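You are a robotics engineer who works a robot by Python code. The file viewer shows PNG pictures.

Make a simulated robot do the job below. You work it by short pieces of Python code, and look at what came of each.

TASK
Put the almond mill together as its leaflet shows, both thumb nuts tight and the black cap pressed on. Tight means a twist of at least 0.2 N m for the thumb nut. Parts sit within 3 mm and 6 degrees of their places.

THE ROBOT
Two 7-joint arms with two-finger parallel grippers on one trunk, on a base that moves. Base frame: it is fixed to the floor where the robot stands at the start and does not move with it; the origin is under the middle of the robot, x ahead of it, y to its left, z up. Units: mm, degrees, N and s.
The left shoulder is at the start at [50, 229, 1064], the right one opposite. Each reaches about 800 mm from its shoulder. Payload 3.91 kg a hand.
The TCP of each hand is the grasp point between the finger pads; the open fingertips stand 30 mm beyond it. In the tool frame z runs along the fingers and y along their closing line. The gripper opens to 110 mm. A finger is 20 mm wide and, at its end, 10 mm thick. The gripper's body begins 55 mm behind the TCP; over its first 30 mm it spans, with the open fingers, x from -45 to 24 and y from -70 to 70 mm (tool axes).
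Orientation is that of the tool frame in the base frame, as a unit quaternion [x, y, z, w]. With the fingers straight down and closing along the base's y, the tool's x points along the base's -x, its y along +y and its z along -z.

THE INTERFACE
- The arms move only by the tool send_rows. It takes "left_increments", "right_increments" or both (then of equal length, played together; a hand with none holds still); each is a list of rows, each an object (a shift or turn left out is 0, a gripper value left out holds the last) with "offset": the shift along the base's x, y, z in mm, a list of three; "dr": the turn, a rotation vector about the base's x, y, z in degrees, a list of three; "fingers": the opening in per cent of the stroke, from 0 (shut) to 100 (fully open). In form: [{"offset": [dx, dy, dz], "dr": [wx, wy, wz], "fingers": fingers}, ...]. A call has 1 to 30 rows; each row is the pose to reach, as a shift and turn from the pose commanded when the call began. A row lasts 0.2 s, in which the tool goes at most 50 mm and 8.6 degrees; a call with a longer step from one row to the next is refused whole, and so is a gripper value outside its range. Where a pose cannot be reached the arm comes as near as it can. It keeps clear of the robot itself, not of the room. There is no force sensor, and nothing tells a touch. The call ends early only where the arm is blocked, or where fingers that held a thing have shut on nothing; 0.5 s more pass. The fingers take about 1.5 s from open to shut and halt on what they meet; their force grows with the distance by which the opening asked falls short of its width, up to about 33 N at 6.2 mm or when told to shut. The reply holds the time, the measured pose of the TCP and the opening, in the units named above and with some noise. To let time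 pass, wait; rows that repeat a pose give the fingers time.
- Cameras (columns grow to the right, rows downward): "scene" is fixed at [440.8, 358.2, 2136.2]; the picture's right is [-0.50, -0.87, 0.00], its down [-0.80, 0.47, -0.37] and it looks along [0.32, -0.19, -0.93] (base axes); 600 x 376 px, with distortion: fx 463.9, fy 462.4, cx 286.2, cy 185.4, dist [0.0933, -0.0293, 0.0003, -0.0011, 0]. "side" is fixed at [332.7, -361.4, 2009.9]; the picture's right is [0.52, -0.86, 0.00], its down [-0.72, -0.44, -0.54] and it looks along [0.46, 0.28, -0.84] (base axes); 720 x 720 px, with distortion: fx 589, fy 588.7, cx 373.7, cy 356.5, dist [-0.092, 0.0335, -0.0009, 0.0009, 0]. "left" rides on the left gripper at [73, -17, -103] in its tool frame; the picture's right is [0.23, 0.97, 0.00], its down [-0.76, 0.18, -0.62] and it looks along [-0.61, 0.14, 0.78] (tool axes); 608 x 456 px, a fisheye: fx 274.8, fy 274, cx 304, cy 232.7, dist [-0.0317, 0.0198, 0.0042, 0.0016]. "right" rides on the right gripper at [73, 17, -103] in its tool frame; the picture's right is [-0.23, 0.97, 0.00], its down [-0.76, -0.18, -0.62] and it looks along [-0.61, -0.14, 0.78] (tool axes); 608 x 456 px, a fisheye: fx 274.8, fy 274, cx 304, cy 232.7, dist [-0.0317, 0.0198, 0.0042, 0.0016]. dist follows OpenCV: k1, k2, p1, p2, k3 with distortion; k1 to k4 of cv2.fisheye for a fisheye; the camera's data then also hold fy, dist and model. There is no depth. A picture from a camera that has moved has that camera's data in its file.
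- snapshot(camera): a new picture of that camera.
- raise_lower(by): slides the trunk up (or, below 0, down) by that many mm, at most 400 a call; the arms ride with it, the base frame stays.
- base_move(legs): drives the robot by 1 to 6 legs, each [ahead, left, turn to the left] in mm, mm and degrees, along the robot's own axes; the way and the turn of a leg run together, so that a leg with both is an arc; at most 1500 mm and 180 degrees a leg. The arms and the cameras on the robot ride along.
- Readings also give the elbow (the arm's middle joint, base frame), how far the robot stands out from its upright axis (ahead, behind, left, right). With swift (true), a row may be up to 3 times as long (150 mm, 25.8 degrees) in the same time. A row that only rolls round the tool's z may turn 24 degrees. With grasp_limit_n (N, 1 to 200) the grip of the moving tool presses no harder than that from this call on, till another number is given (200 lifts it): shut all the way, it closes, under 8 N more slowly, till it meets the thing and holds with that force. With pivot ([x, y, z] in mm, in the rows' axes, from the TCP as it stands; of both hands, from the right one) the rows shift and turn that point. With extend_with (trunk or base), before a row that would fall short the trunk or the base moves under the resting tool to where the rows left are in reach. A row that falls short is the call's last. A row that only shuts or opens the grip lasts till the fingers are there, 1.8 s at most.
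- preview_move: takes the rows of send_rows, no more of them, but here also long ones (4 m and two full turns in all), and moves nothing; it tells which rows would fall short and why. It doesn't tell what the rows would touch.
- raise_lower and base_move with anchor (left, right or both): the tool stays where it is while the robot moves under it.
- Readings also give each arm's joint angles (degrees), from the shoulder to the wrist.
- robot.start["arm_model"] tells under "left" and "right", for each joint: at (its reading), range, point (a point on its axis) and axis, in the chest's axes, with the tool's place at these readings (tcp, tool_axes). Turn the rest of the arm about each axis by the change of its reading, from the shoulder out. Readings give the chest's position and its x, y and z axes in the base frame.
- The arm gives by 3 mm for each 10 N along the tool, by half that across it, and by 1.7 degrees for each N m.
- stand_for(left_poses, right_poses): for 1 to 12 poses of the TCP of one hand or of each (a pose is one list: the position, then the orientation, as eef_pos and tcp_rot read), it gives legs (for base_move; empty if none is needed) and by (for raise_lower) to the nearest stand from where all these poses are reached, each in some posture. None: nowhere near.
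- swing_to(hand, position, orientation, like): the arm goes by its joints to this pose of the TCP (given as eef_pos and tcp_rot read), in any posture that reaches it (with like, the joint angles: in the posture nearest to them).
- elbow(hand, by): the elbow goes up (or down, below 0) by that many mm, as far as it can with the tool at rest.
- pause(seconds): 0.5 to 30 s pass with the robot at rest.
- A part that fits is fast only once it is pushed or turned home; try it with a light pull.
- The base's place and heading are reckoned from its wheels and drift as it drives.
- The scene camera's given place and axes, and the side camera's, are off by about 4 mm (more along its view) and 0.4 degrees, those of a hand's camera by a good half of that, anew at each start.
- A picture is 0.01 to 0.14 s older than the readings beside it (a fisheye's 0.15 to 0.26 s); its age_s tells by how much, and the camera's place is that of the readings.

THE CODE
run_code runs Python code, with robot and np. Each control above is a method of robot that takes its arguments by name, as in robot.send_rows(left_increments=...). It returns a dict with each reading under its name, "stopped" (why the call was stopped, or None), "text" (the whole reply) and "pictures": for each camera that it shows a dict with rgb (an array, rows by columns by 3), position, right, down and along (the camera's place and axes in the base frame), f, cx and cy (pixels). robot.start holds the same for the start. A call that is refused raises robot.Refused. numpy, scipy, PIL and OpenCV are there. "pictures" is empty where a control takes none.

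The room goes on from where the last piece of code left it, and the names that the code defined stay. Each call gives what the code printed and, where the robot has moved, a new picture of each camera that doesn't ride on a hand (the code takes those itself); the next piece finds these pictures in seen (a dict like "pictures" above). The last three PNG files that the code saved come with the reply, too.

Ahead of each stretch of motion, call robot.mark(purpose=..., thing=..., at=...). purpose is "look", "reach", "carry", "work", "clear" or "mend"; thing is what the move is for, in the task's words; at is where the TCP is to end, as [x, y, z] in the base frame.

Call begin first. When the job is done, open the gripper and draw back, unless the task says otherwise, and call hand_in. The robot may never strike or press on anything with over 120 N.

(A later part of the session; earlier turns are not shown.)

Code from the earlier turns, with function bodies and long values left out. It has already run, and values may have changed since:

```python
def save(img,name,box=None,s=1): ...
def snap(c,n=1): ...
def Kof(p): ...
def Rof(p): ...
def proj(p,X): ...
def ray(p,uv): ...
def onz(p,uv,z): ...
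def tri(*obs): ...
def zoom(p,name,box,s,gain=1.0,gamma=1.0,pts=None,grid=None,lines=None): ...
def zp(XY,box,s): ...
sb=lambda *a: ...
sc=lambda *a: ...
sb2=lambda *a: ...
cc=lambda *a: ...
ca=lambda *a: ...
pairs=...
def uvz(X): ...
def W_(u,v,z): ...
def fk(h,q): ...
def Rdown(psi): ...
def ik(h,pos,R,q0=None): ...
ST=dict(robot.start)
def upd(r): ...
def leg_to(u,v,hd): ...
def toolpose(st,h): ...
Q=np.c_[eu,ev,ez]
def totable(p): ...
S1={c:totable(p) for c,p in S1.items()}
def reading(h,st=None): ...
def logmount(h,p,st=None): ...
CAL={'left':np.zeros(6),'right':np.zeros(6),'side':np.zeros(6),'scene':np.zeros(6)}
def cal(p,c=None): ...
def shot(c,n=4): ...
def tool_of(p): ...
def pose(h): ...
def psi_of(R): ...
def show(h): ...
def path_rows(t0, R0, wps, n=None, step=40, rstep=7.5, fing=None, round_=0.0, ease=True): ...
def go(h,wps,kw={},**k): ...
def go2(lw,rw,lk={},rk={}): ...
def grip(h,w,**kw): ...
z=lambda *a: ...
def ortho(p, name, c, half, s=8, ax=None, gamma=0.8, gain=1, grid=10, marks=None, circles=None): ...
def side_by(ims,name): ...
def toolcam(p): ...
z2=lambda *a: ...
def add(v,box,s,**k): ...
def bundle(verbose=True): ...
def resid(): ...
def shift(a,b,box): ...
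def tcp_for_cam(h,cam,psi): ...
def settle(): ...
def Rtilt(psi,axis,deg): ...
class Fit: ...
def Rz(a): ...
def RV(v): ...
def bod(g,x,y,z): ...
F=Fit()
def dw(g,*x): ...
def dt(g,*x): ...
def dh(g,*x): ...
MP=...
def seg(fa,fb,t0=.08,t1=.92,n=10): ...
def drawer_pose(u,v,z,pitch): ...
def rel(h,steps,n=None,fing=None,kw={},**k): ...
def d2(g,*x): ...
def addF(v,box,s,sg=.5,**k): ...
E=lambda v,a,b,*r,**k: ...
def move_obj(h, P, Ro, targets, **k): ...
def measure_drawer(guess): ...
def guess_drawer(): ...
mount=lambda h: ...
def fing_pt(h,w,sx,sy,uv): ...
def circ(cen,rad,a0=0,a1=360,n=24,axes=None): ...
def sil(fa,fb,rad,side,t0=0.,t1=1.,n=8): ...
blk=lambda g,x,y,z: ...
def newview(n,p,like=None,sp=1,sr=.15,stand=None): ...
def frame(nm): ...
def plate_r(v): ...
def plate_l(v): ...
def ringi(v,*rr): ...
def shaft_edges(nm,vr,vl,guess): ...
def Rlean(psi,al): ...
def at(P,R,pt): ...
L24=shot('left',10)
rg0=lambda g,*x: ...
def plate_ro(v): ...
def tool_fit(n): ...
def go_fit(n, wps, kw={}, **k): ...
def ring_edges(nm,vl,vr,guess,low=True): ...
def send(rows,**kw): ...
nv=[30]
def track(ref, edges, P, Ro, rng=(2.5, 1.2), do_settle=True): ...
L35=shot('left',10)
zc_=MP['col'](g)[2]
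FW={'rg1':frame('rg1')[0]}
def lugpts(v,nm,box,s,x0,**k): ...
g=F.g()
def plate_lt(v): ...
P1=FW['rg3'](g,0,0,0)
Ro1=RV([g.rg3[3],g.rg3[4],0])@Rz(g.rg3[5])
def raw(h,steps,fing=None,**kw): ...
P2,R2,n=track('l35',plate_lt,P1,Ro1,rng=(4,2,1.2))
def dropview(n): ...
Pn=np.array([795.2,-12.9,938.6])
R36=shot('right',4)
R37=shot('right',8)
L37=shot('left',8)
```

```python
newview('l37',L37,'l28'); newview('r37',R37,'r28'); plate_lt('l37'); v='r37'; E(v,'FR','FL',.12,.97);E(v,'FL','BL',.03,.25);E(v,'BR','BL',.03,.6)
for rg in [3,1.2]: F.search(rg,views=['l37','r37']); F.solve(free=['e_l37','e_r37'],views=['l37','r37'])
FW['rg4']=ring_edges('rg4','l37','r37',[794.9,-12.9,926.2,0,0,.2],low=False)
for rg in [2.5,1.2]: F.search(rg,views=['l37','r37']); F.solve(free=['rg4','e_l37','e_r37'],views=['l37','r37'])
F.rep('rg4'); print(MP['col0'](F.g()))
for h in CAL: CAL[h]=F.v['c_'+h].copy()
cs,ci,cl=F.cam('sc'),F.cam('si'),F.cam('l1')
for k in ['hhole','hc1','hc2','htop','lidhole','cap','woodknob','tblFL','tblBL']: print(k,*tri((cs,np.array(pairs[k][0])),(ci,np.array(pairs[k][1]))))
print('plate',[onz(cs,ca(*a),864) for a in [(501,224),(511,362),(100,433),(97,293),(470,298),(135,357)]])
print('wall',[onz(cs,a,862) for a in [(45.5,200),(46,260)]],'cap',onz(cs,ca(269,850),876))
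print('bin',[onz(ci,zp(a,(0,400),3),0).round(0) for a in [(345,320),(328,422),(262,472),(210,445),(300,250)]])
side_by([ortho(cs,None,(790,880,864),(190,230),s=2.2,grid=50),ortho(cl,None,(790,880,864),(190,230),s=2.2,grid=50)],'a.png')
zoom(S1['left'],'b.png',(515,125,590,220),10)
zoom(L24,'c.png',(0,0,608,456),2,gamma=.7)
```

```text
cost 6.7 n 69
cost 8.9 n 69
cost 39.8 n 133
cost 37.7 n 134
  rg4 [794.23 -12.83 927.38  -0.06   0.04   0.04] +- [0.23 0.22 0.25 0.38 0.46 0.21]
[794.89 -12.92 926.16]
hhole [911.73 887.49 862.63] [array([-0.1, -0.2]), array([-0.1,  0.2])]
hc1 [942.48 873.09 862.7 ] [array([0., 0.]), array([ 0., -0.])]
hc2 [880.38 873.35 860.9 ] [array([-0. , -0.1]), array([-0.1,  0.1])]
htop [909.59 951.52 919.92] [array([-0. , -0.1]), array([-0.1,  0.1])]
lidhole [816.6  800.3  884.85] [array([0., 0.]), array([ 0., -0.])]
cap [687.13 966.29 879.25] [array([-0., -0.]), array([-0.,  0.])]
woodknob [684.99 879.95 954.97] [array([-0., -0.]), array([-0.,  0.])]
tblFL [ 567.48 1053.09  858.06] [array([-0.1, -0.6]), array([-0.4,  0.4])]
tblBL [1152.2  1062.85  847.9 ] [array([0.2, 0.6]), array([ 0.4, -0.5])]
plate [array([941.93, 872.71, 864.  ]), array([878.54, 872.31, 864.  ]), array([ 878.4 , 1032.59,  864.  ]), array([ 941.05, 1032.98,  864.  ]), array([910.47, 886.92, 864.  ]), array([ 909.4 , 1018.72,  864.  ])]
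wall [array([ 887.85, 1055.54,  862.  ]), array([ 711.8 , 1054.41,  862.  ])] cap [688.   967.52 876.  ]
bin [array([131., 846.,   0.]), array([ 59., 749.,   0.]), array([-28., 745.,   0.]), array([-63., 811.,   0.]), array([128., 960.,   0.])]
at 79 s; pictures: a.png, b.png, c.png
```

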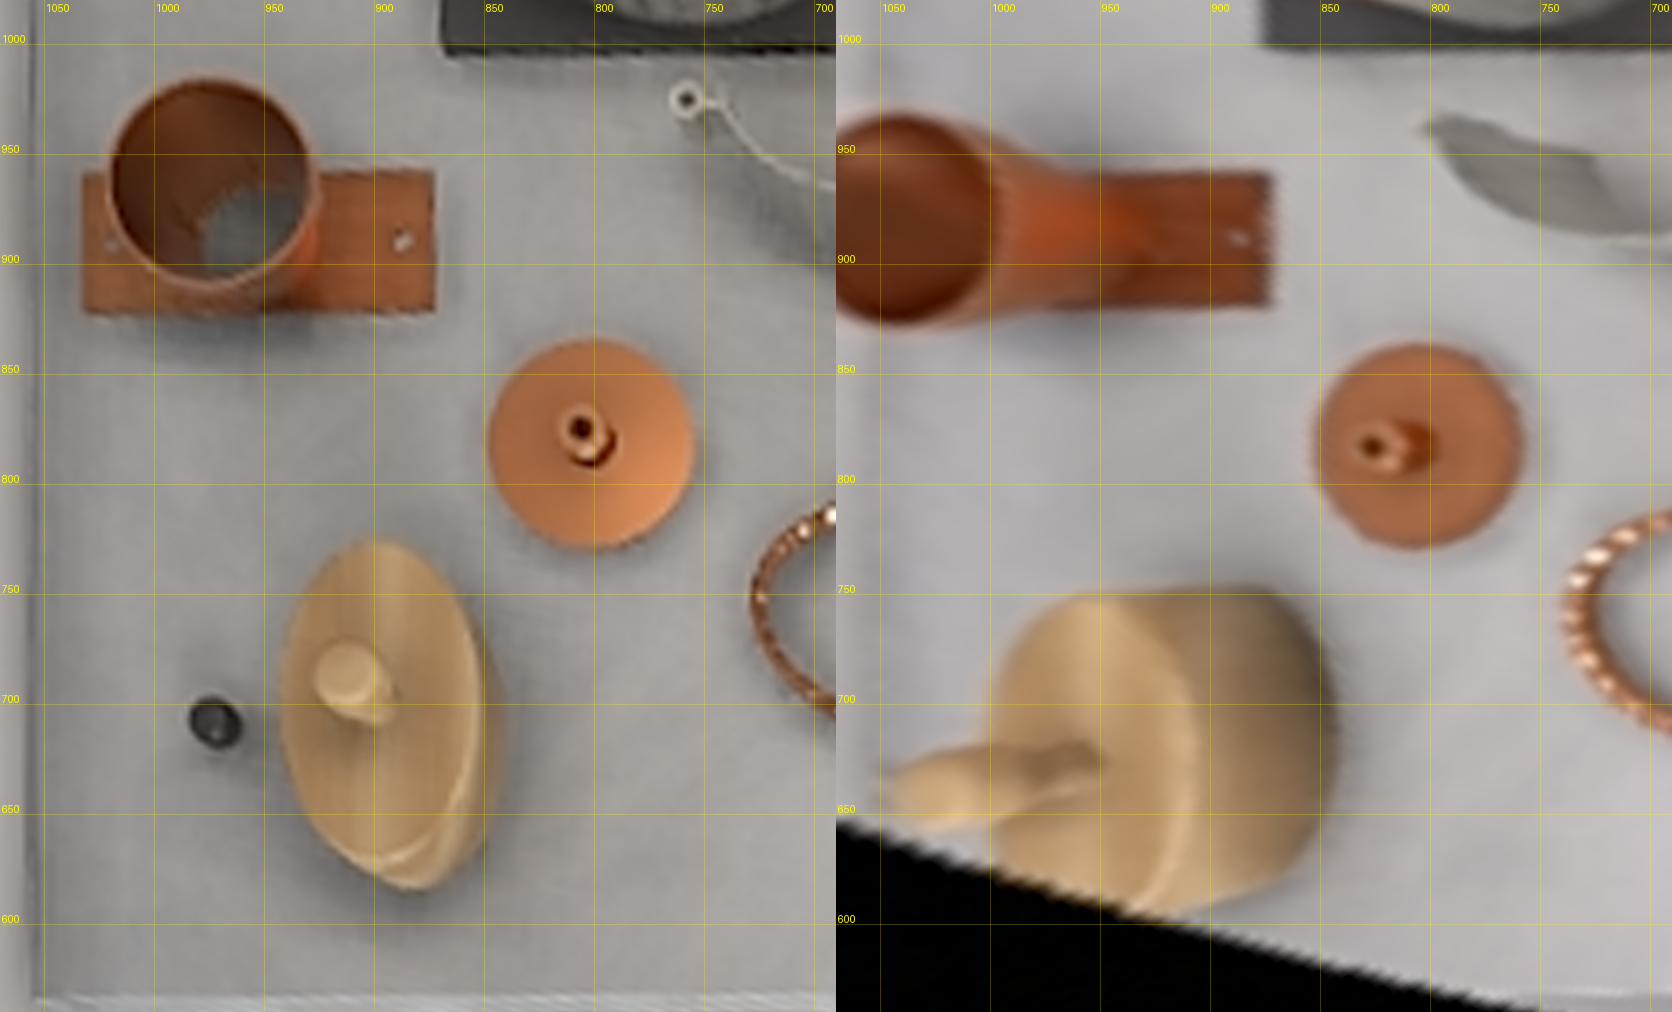

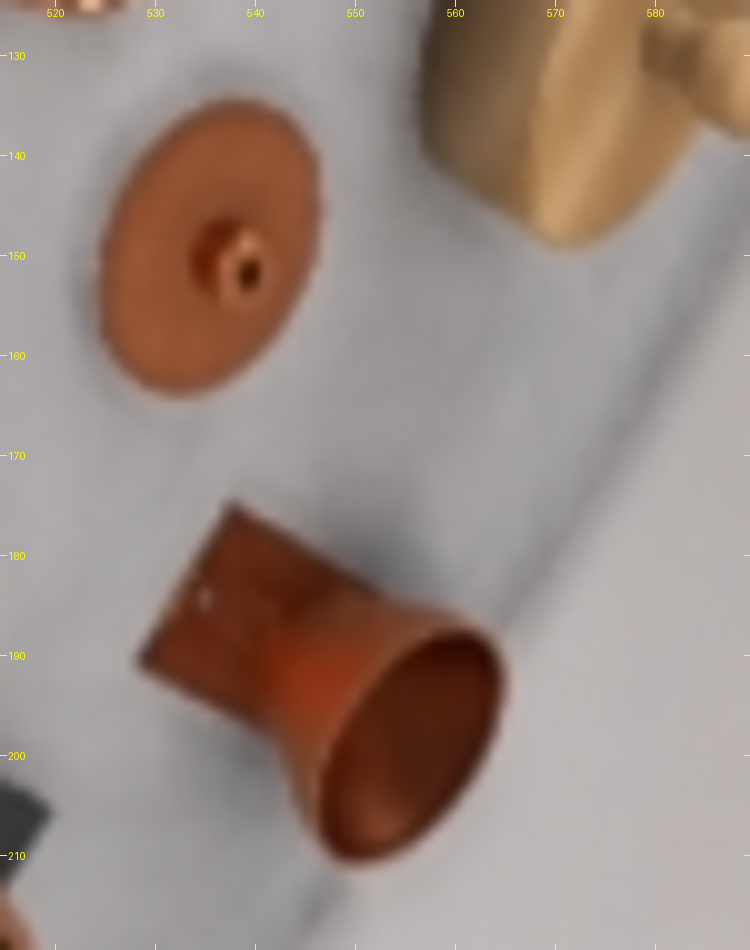

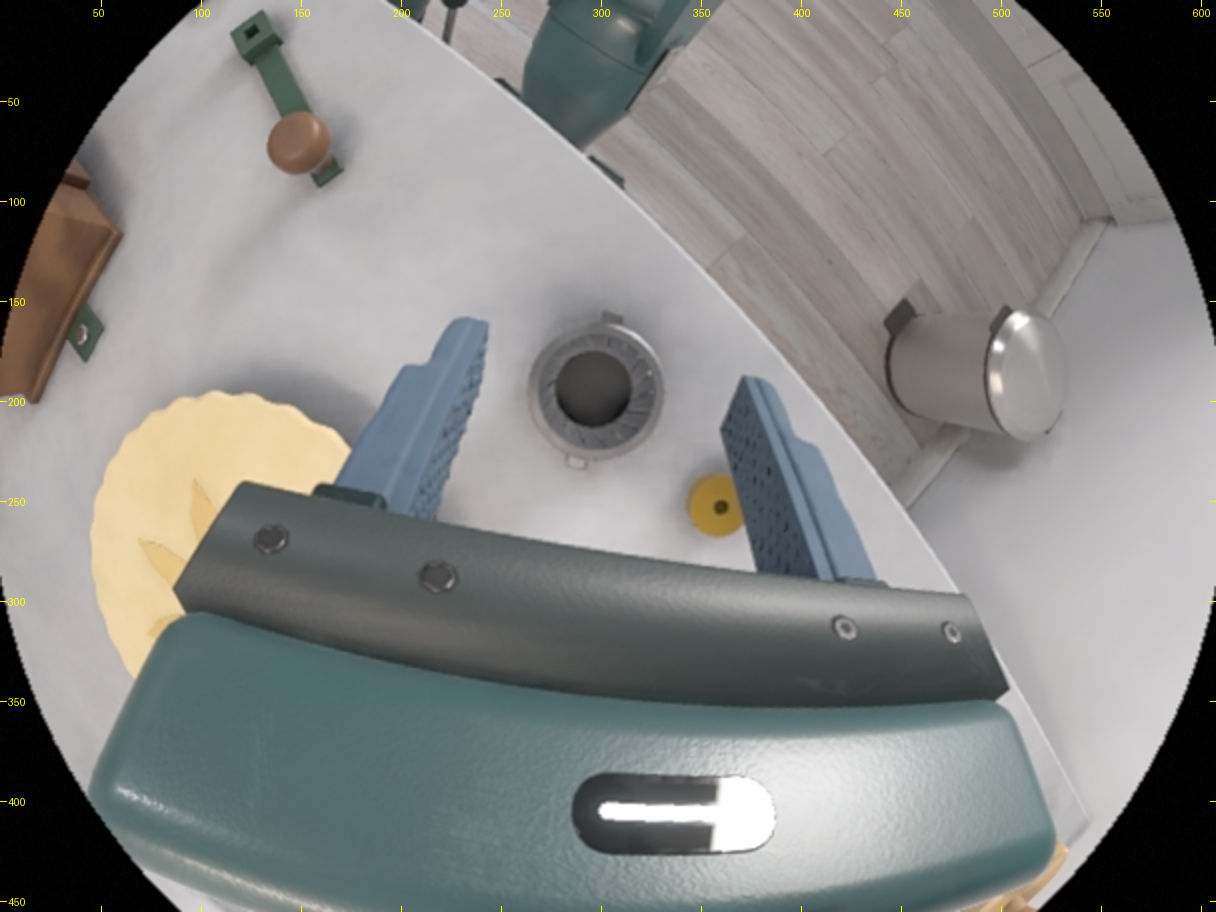

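```python
t,R=pose('left')
lw=[(t+[12,0,70],R),(t+[14,15,150],Rlean(181,24)),((850,190,1125),Rlean(220,10)),((900,420,1050),270)]
rw=[((665,-252,985),155)]
print(robot.preview_move(left_increments=path_rows(t,R,lw))['text'],robot.preview_move(right_increments=path_rows(*pose('right'),rw))['text'])
robot.mark(purpose='reach',thing='hopper',at=W_(910,953,935).tolist())
a=pose('left'); rl=path_rows(*a,lw,round_=.5)
for i,row in enumerate(rl):
    if i>=5: row['fingers']=100
r=send({'left':rl,'right':path_rows(*pose('right'),rw,n=len(rl))})
R38=shot('right',8); zoom(R38,'a.png',(0,0,608,456),2,gamma=.7)
print(ST['robot x, y, heading'],leg_to(385,450,-18.5))
```

```text
every row is in reach every row is in reach
["left joints allow a turn about the tool's z of: [90.0, -250.0]", "right joints allow a turn about the tool's z of: [250.0, -80.0]"]
left tcp [ 904.25  421.25 1051.24] psi 269.66 tilt [-0.08  0.02] w 109.8 q [118.9, 55.5, -121.9, 72.7, -72.7, 87.9, -78.6] elb [ 605.  463. 1247.]
   miss [ 4.25  1.25  1.24  0.02  0.08 -0.34] sum [ 1.37 -0.05  1.95 -0.11 -0.08 -0.26]
right tcp [ 666.76 -252.53  987.08] psi 155.20 tilt [ 0.06 -0.38] w 45.3 q [105.9, 71.5, -103.3, 144.0, -85.6, 87.4, -82.8] elb [ 555. -531. 1189.]
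   miss [ 1.76 -0.53  2.08 -0.38 -0.06  0.19] sum [ 1.76 -0.53  2.08 -0.38 -0.06  0.19]
[362.0, -139.9, -18.5] [1.2281967382577363, 464.42934295670705, 0.0]
at 84 s; pictures: scene, side, a.png
```

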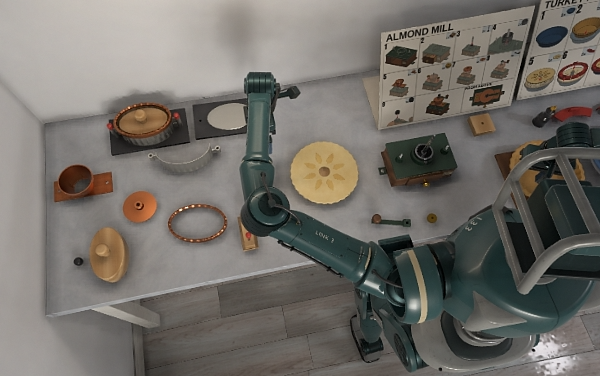

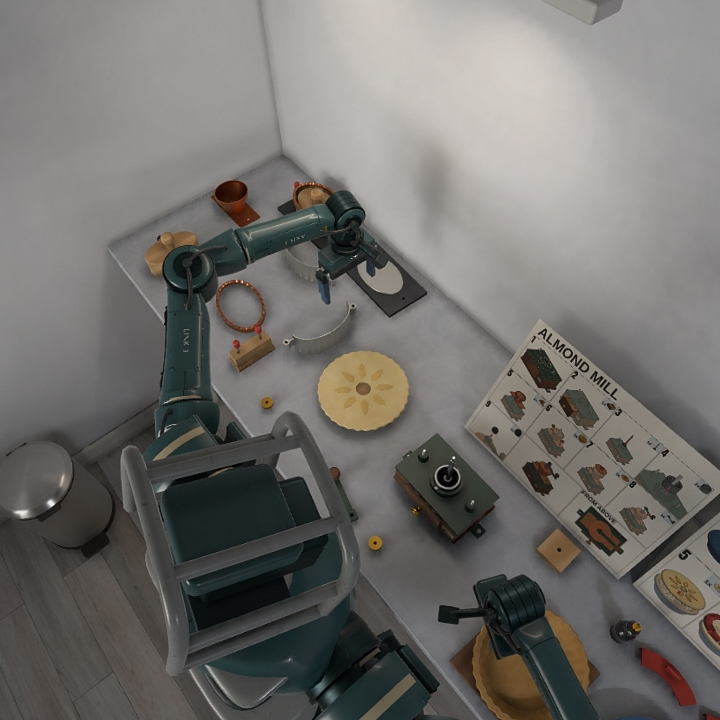

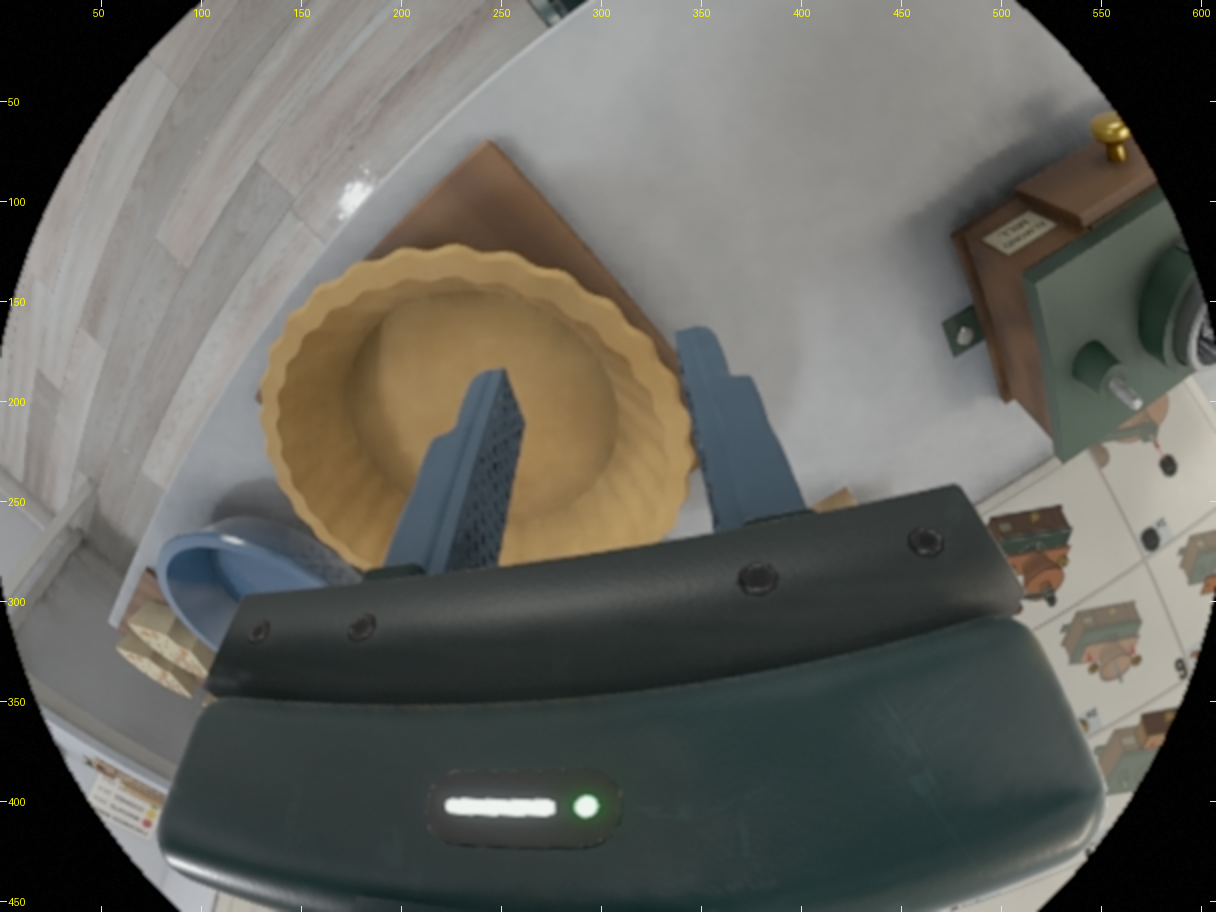

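```python
r=upd(robot.base_move(legs=[leg_to(385,450,-18.5)])); print(ST['robot x, y, heading'],uvz(np.r_[ST['robot x, y, heading'][:2],0])); show('left'); show('right')
L39=shot('left',6)
r=go('left',[((910,950,990),270)],step=30)
settle(); L40=shot('left',10); R40=shot('right',6)
zoom(L40,'a.png',(0,0,608,456),2,gamma=.8,pts=proj(L40,[(941.9,872.7,864),(878.5,872.3,864),(910.5,886.9,864),(910,952,920),(816.6,800.3,885)]))
```

```text
[503.9, 292.4, -18.8] [381.25 440.52   0.  ]
left tcp [ 903.16  871.76 1050.65] psi 269.14 tilt [-0.05  0.03] w 109.8 q [118.9, 55.5, -121.8, 72.8, -72.7, 87.8, -78.5] elb [ 606.  916. 1243.]
right tcp [662.37 200.52 986.61] psi 154.65 tilt [ 0.02 -0.35] w 45.3 q [105.9, 71.5, -103.3, 143.9, -85.7, 87.4, -82.9] elb [ 550.  -75. 1191.]
["left joints allow a turn about the tool's z of: [80.0, -260.0]"]
left tcp [910.6  951.08 990.3 ] psi 270.00 tilt [-0.24 -0.13] w 109.8 q [109.0, 56.7, -121.6, 58.6, -72.8, 82.6, -92.1] elb [ 612.  919. 1214.]
   miss [ 0.6   1.08  0.3  -0.13  0.24 -0.  ] sum [ 1.97  1.04  2.25 -0.24  0.16 -0.26]
at 90 s; pictures: scene, side, a.png
```

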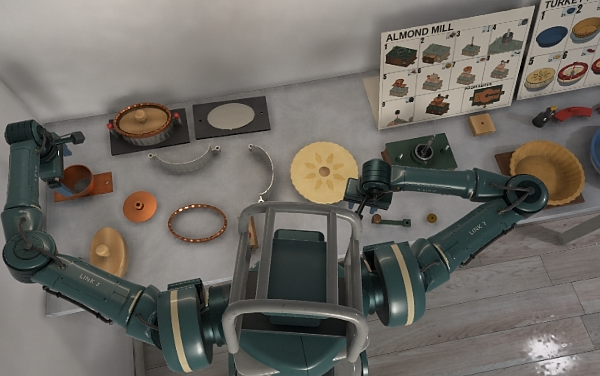

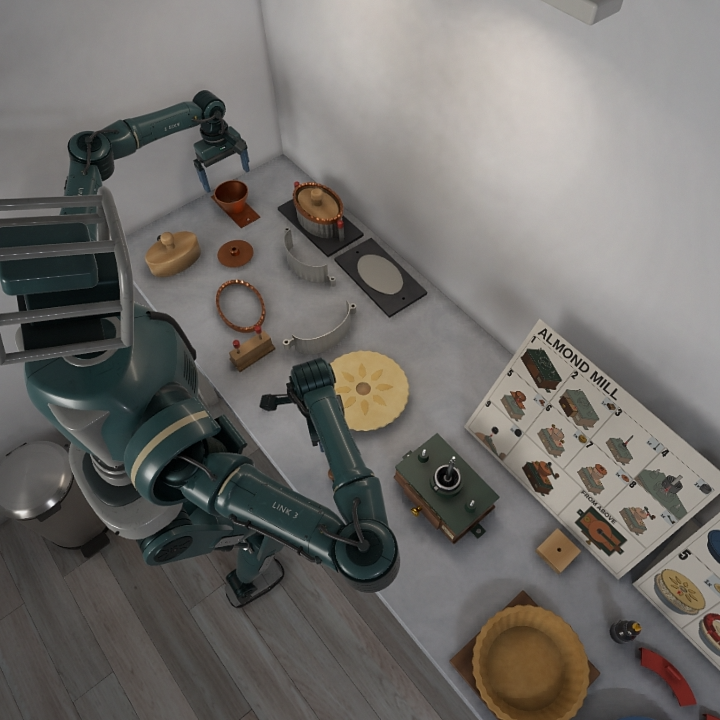

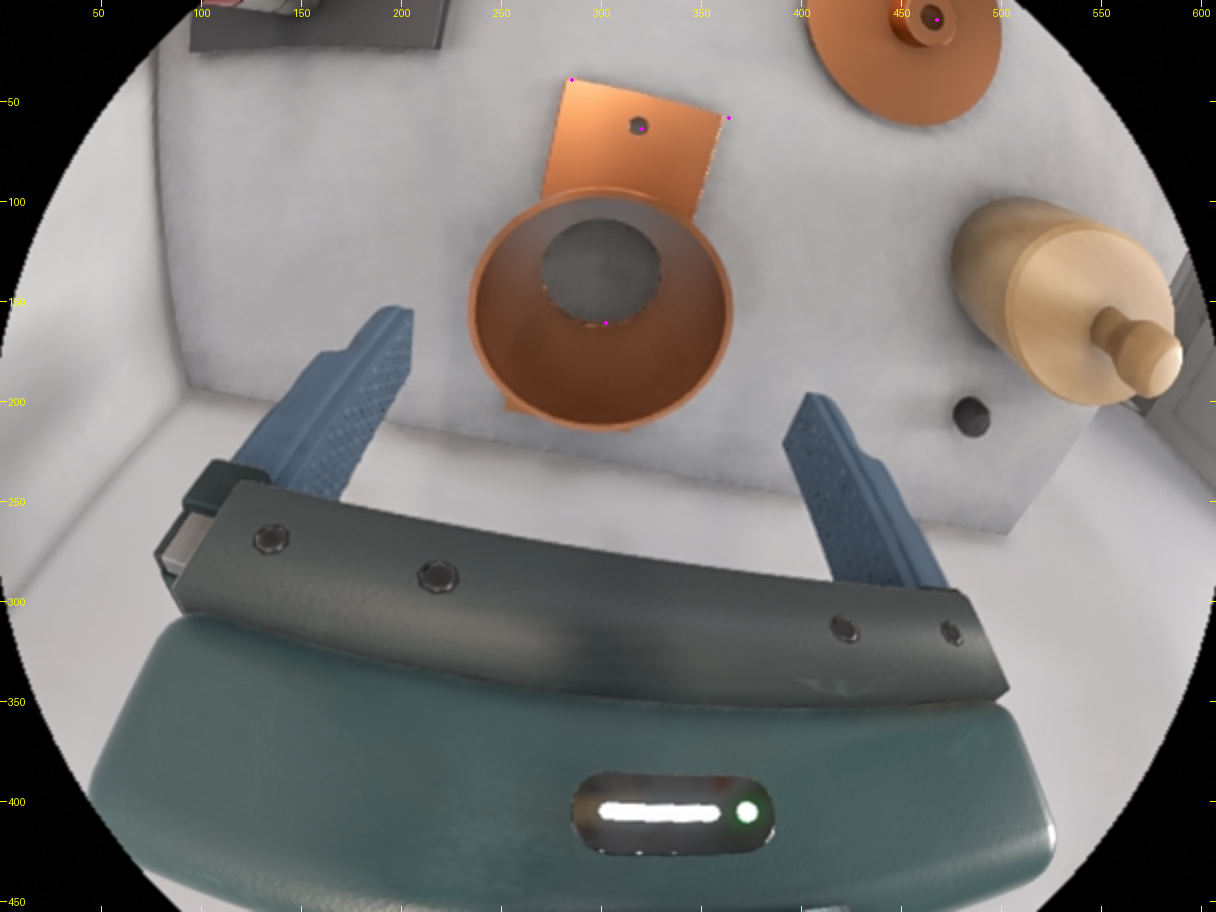

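```python
F.par(s2=([0,0,0],np.array([5,5,.4])))
newview('l40',L40,stand='s2'); newview('l39',L39,stand='s2',sp=2,sr=.25)
F.par(hp0=([910,952.7,0],4),Lh=(80,2),Wh=(31.5,2),th=(3,1),Hh=(58,4),Ro=(46,2),Ri=(43.5,2),rhole=(3.6,.5),rlow=(25.6,1))
hp0=lambda g,*x: np.r_[g.hp0[:2],g.body[2]]+Rz(g.hp0[2])@np.array(x,float)
MP.update(qA=lambda g:hp0(g,g.Wh,-g.Lh,g.th),qB=lambda g:hp0(g,-g.Wh,-g.Lh,g.th),qC=lambda g:hp0(g,-g.Wh,g.Lh,g.th),qD=lambda g:hp0(g,g.Wh,g.Lh,g.th),qH=lambda g:hp0(g,0,-g.sv,g.th),qT=lambda g:hp0(g,0,0,g.Hh))
addF('l40',(0,0),2,.7,qA=(568,78),qB=(724,116),qD=(505,409),qC=(629,432),qH=(639,126),lidhole=(932,17))
addF('sc',(40,140),7,qA=(501,224),qB=(511,362),qC=(100,433),qD=(97,293),qH=(470,298),qT=(250,276)); addF('si',(120,165),7,qT=(778,186),qH=(898,381))
fr=['s2','hp0','Lh','Wh','th','Hh','Ro','Ri','rhole','rlow','e_l40','e_l39']; vs=['l40','l39','sc','si']
F.solve(free=fr,views=vs)
for v in ['l40']:
    E(v,'qA','qB');E(v,'qA','qD',.02,.26);E(v,'qB','qC',.02,.24)
    F.edge(v,circ(MP['qT'],lambda g:g.Ro,-50,40,10),.3);F.edge(v,circ(MP['qT'],lambda g:g.Ro,110,225,10),.3);F.edge(v,circ(MP['qT'],lambda g:g.Ri,10,170,12),.3)
    F.edge(v,circ(MP['qH'],lambda g:g.rhole,0,330,12),.3); F.edge(v,circ(lambda g:hp0(g,0,0,g.th),lambda g:g.rlow,190,350,12),.4)
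for rg in [3,1.5,1.2]: F.search(rg,views=['l40']); F.solve(free=fr,views=vs)
F.rep(' '.join(fr)); F.draw('l40','a.png',(215,25,395,230),5,gamma=.8); print(tool_fit('l40')[0])
zoom(L40,'b.png',(460,180,520,235),12,gamma=.6)
```

```text
cost 33.1 n 140
cost 103.8 n 219
cost 106.1 n 220
cost 53.8 n 211
  s2 [-1.55  0.21  0.03] +- [2.97 1.24 0.19]
  hp0 [909.78 952.26   0.34] +- [0.52 0.46 0.2 ]
  Lh [79.73] +- [0.19]
  Wh [31.35] +- [0.14]
  th [3.09] +- [0.68]
  Hh [57.8] +- [0.77]
  Ro [45.84] +- [0.15]
  Ri [43.23] +- [0.35]
  rhole [3.9] +- [0.11]
  rlow [24.73] +- [0.23]
  e_l40 [ 0.06  0.07 -0.05  0.02 -0.01 -0.03] +- [0.99 0.86 0.78 0.14 0.13 0.13]
  e_l39 [ 0.  0.  0. -0.  0. -0.] +- [2.   2.   2.   0.25 0.25 0.25]
[906.73 950.76 990.99]
at 90 s; pictures: a.png, b.png
```

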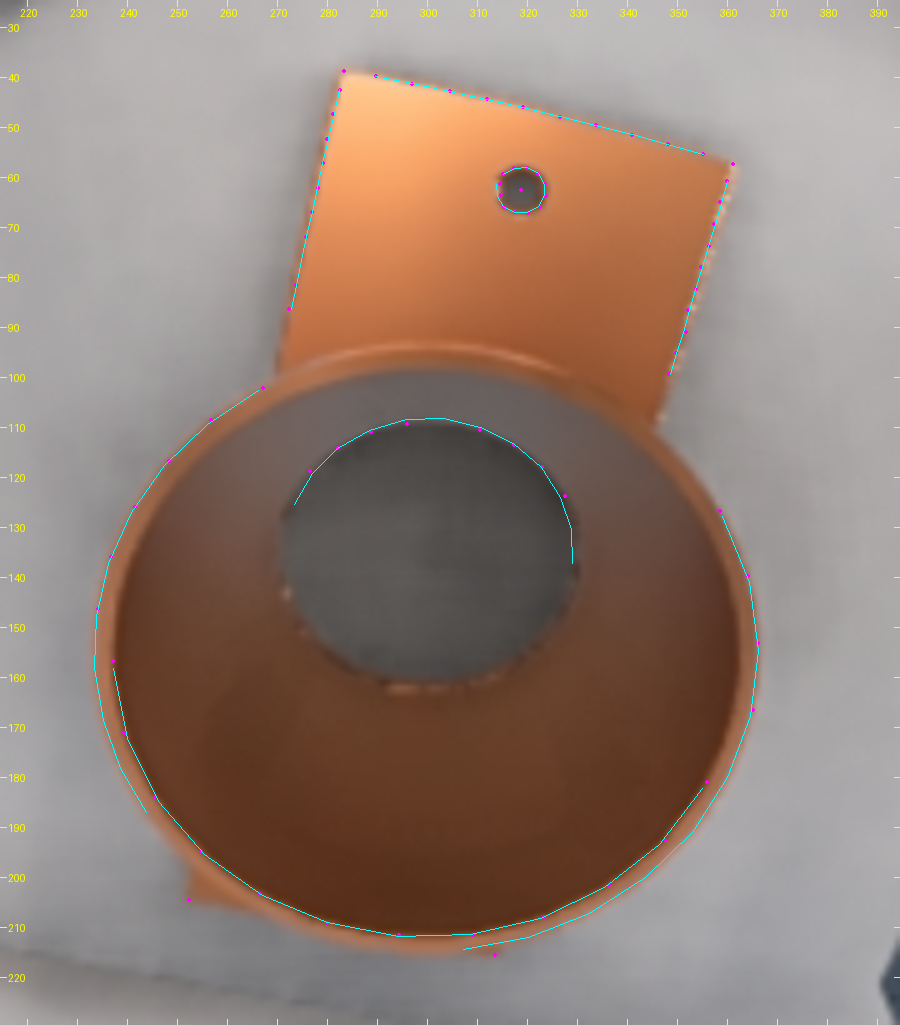

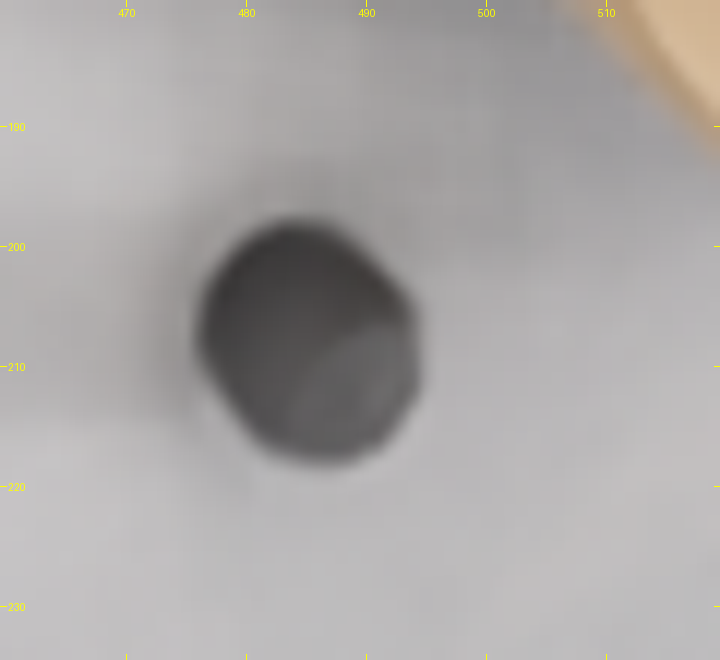

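```python
g=F.g()
r=go_fit('l40',[((g.hp0[0],g.hp0[1],965),270.3),((g.hp0[0],g.hp0[1],931.5),270.3)],step=20)
settle(); L41=shot('left',8); newview('l41',L41,stand='s2'); v='l41'
E(v,'qA','qB');E(v,'qA','qD',.02,.33);E(v,'qB','qC',.02,.3); F.edge(v,circ(MP['qT'],lambda g:g.Ri,10,170,12),.3); F.edge(v,circ(MP['qH'],lambda g:g.rhole,0,330,12),.3)
F.edge(v,circ(MP['qT'],lambda g:g.Ro,-45,-15,5),.3);F.edge(v,circ(MP['qT'],lambda g:g.Ro,30,150,12),.3)
fr+=['e_l41']; vs+=['l41']
for rg in [2.5,1.5,1.2]: F.search(rg,views=['l41']); F.solve(free=fr,views=vs)
F.rep('hp0 th Hh Ro Ri e_l41'); print(tool_fit('l41')[0]); F.draw('l41','a.png',(170,25,440,290),4,gamma=.8)
```

```text
["left joints allow a turn about the tool's z of: [80.0, -270.0]"]
left tcp [912.38 949.31 931.23] psi 270.14 tilt [ 0.25 -0.24] w 109.8 q [101.3, 56.2, -121.0, 57.6, -72.5, 75.2, -92.5] elb [ 621.  918. 1189.]
   miss [ 0.11 -2.34 -0.02 -0.22 -0.22 -0.15] sum [ 2.08 -1.3   2.23 -0.46 -0.06 -0.41]
cost 113.2 n 281
cost 77.9 n 280
cost 72.3 n 279
  hp0 [909.72 952.21   0.37] +- [0.51 0.46 0.19]
  th [3.23] +- [0.65]
  Hh [57.83] +- [0.52]
  Ro [45.78] +- [0.11]
  Ri [43.16] +- [0.15]
  e_l41 [0.04 0.42 0.34 0.03 0.01 0.  ] +- [0.75 0.67 0.61 0.12 0.13 0.11]
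[909.41 951.02 931.34]
at 92 s; pictures: scene, side, a.png
```

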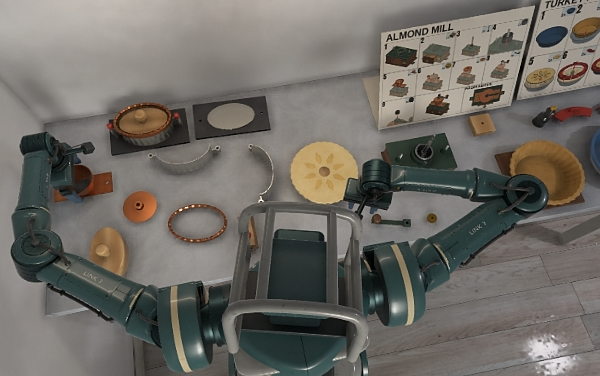

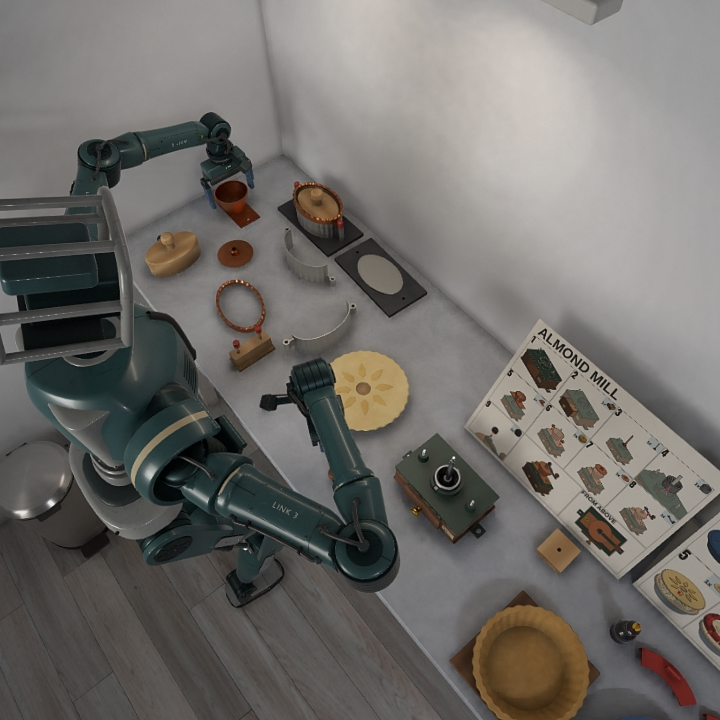

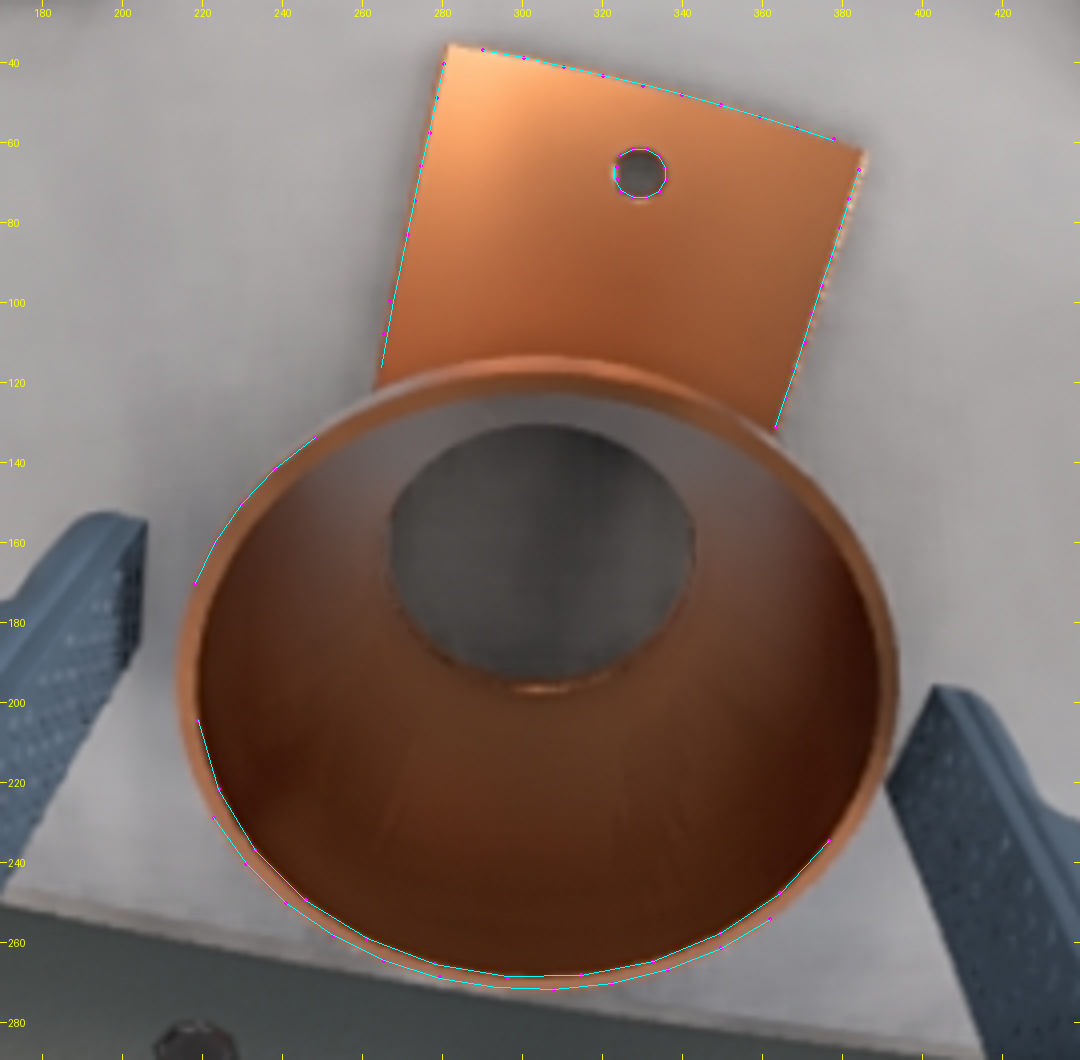

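```python
r=grip('left',0)
L42=shot('left',4)
robot.mark(purpose='carry',thing='hopper',at=W_(795,-13,1014).tolist())
t,R=pose('left')
r=go('left',[(t+[0,-3,60],R),((850,760,1130),270.2),((797,520,1145),270.2)],round_=.8,step=36)
L43=shot('left',4); print(shift(L42,L43,(315,55,345,80)))
side_by([zoom(L42,'a.png',(170,25,440,290),3,gamma=.8),zoom(L43,'a.png',(170,25,440,290),3,gamma=.8)],'a.png')
```

```text
["left joints allow a turn about the tool's z of: [80.0, -270.0]"]
left tcp [912.5  949.61 931.26] psi 270.10 tilt [ 0.23 -0.22] w 91.9 q [101.2, 56.1, -120.9, 57.4, -72.5, 75.3, -92.6] elb [ 621.  918. 1189.]
   miss [ 0.28  0.42  0.1  -0.    0.01 -0.01] sum [ 2.36 -0.88  2.33 -0.46 -0.05 -0.42]
["left joints allow a turn about the tool's z of: [160.0, -220.0]"]
left tcp [ 797.71  518.93 1144.46] psi 270.27 tilt [-0.02  0.12] w 91.9 q [130.0, 25.5, -108.8, 98.8, -54.8, 85.9, -24.0] elb [ 659.  787. 1346.]
   miss [ 0.71 -1.07 -0.54  0.12  0.02  0.07] sum [ 3.07 -1.96  1.79 -0.34 -0.03 -0.35]
[ 1.04 -8.42]
at 97 s; pictures: scene, side, a.png
```

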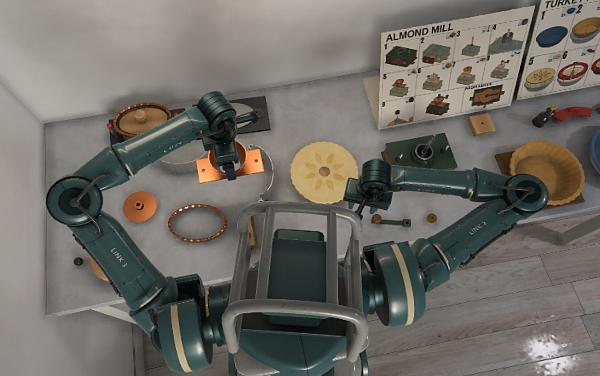

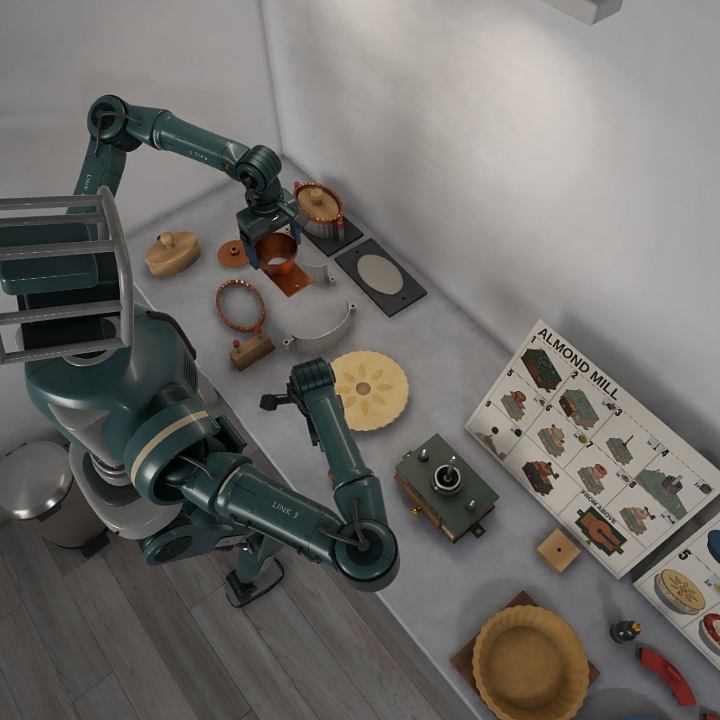

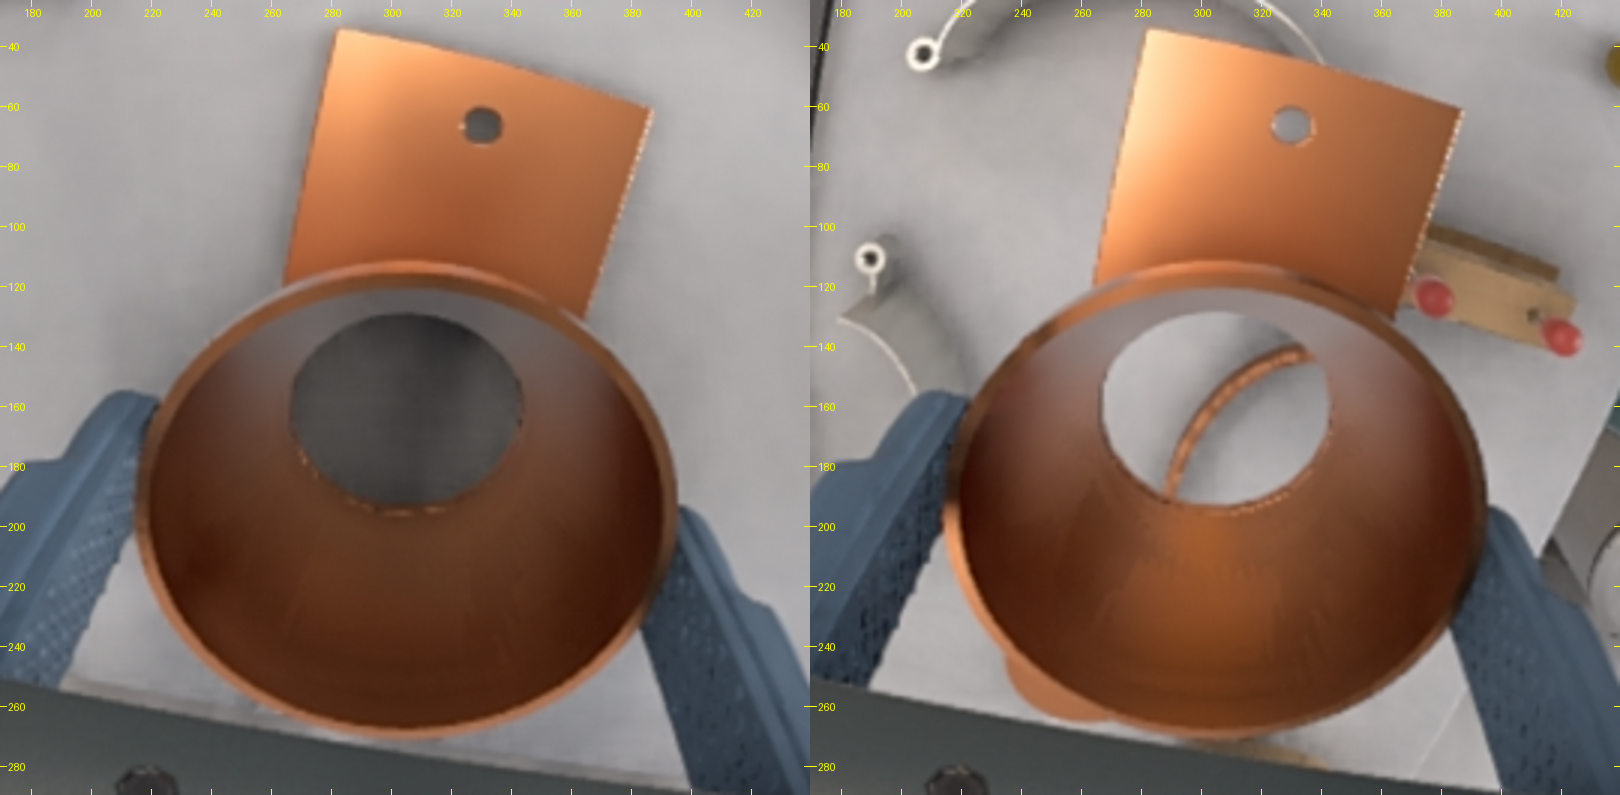

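```python
r=upd(robot.base_move(legs=[leg_to(385,-12,-18.8)])); print(ST['robot x, y, heading'],uvz(np.r_[ST['robot x, y, heading'][:2],0])); show('left'); show('right')
r=go('left',[((795,-14,1135),270.2)],step=30)
settle(); L44=shot('left',8); R44=shot('right',8)
zoom(L44,'a.png',(170,0,440,290),3.5,gamma=.7,pts=proj(L44,[MP[k](g) for k in ['FR','BR','sR','col']]+[(795,-13,1048)]))
zoom(R44,'b.png',(440,40,608,290),4,gamma=.7,pts=proj(R44,[MP[k](g) for k in ['FR','BR','sR','col','tabR']]))
```

```text
[363.1, -140.8, -18.5] [389.16 -14.92   0.  ]
left tcp [ 802.73   69.22 1144.84] psi 270.65 tilt [-0.02  0.18] w 91.9 q [130.0, 25.5, -108.8, 98.8, -54.9, 86.0, -24.0] elb [ 663.  335. 1345.]
right tcp [ 668.72 -251.2   986.31] psi 155.12 tilt [-0.05 -0.44] w 45.3 q [105.8, 71.5, -103.3, 143.9, -85.8, 87.3, -82.9] elb [ 559. -531. 1188.]
["left joints allow a turn about the tool's z of: [160.0, -220.0]"]
left tcp [ 795.42  -13.55 1135.2 ] psi 270.19 tilt [-0.24 -0.14] w 91.9 q [127.2, 12.5, -105.6, 91.8, -53.6, 83.8, -18.2] elb [ 686.  265. 1345.]
   miss [ 0.42  0.45  0.2  -0.14  0.24 -0.01] sum [ 3.5  -1.51  1.99 -0.48  0.21 -0.37]
at 104 s; pictures: scene, side, a.png, b.png
```

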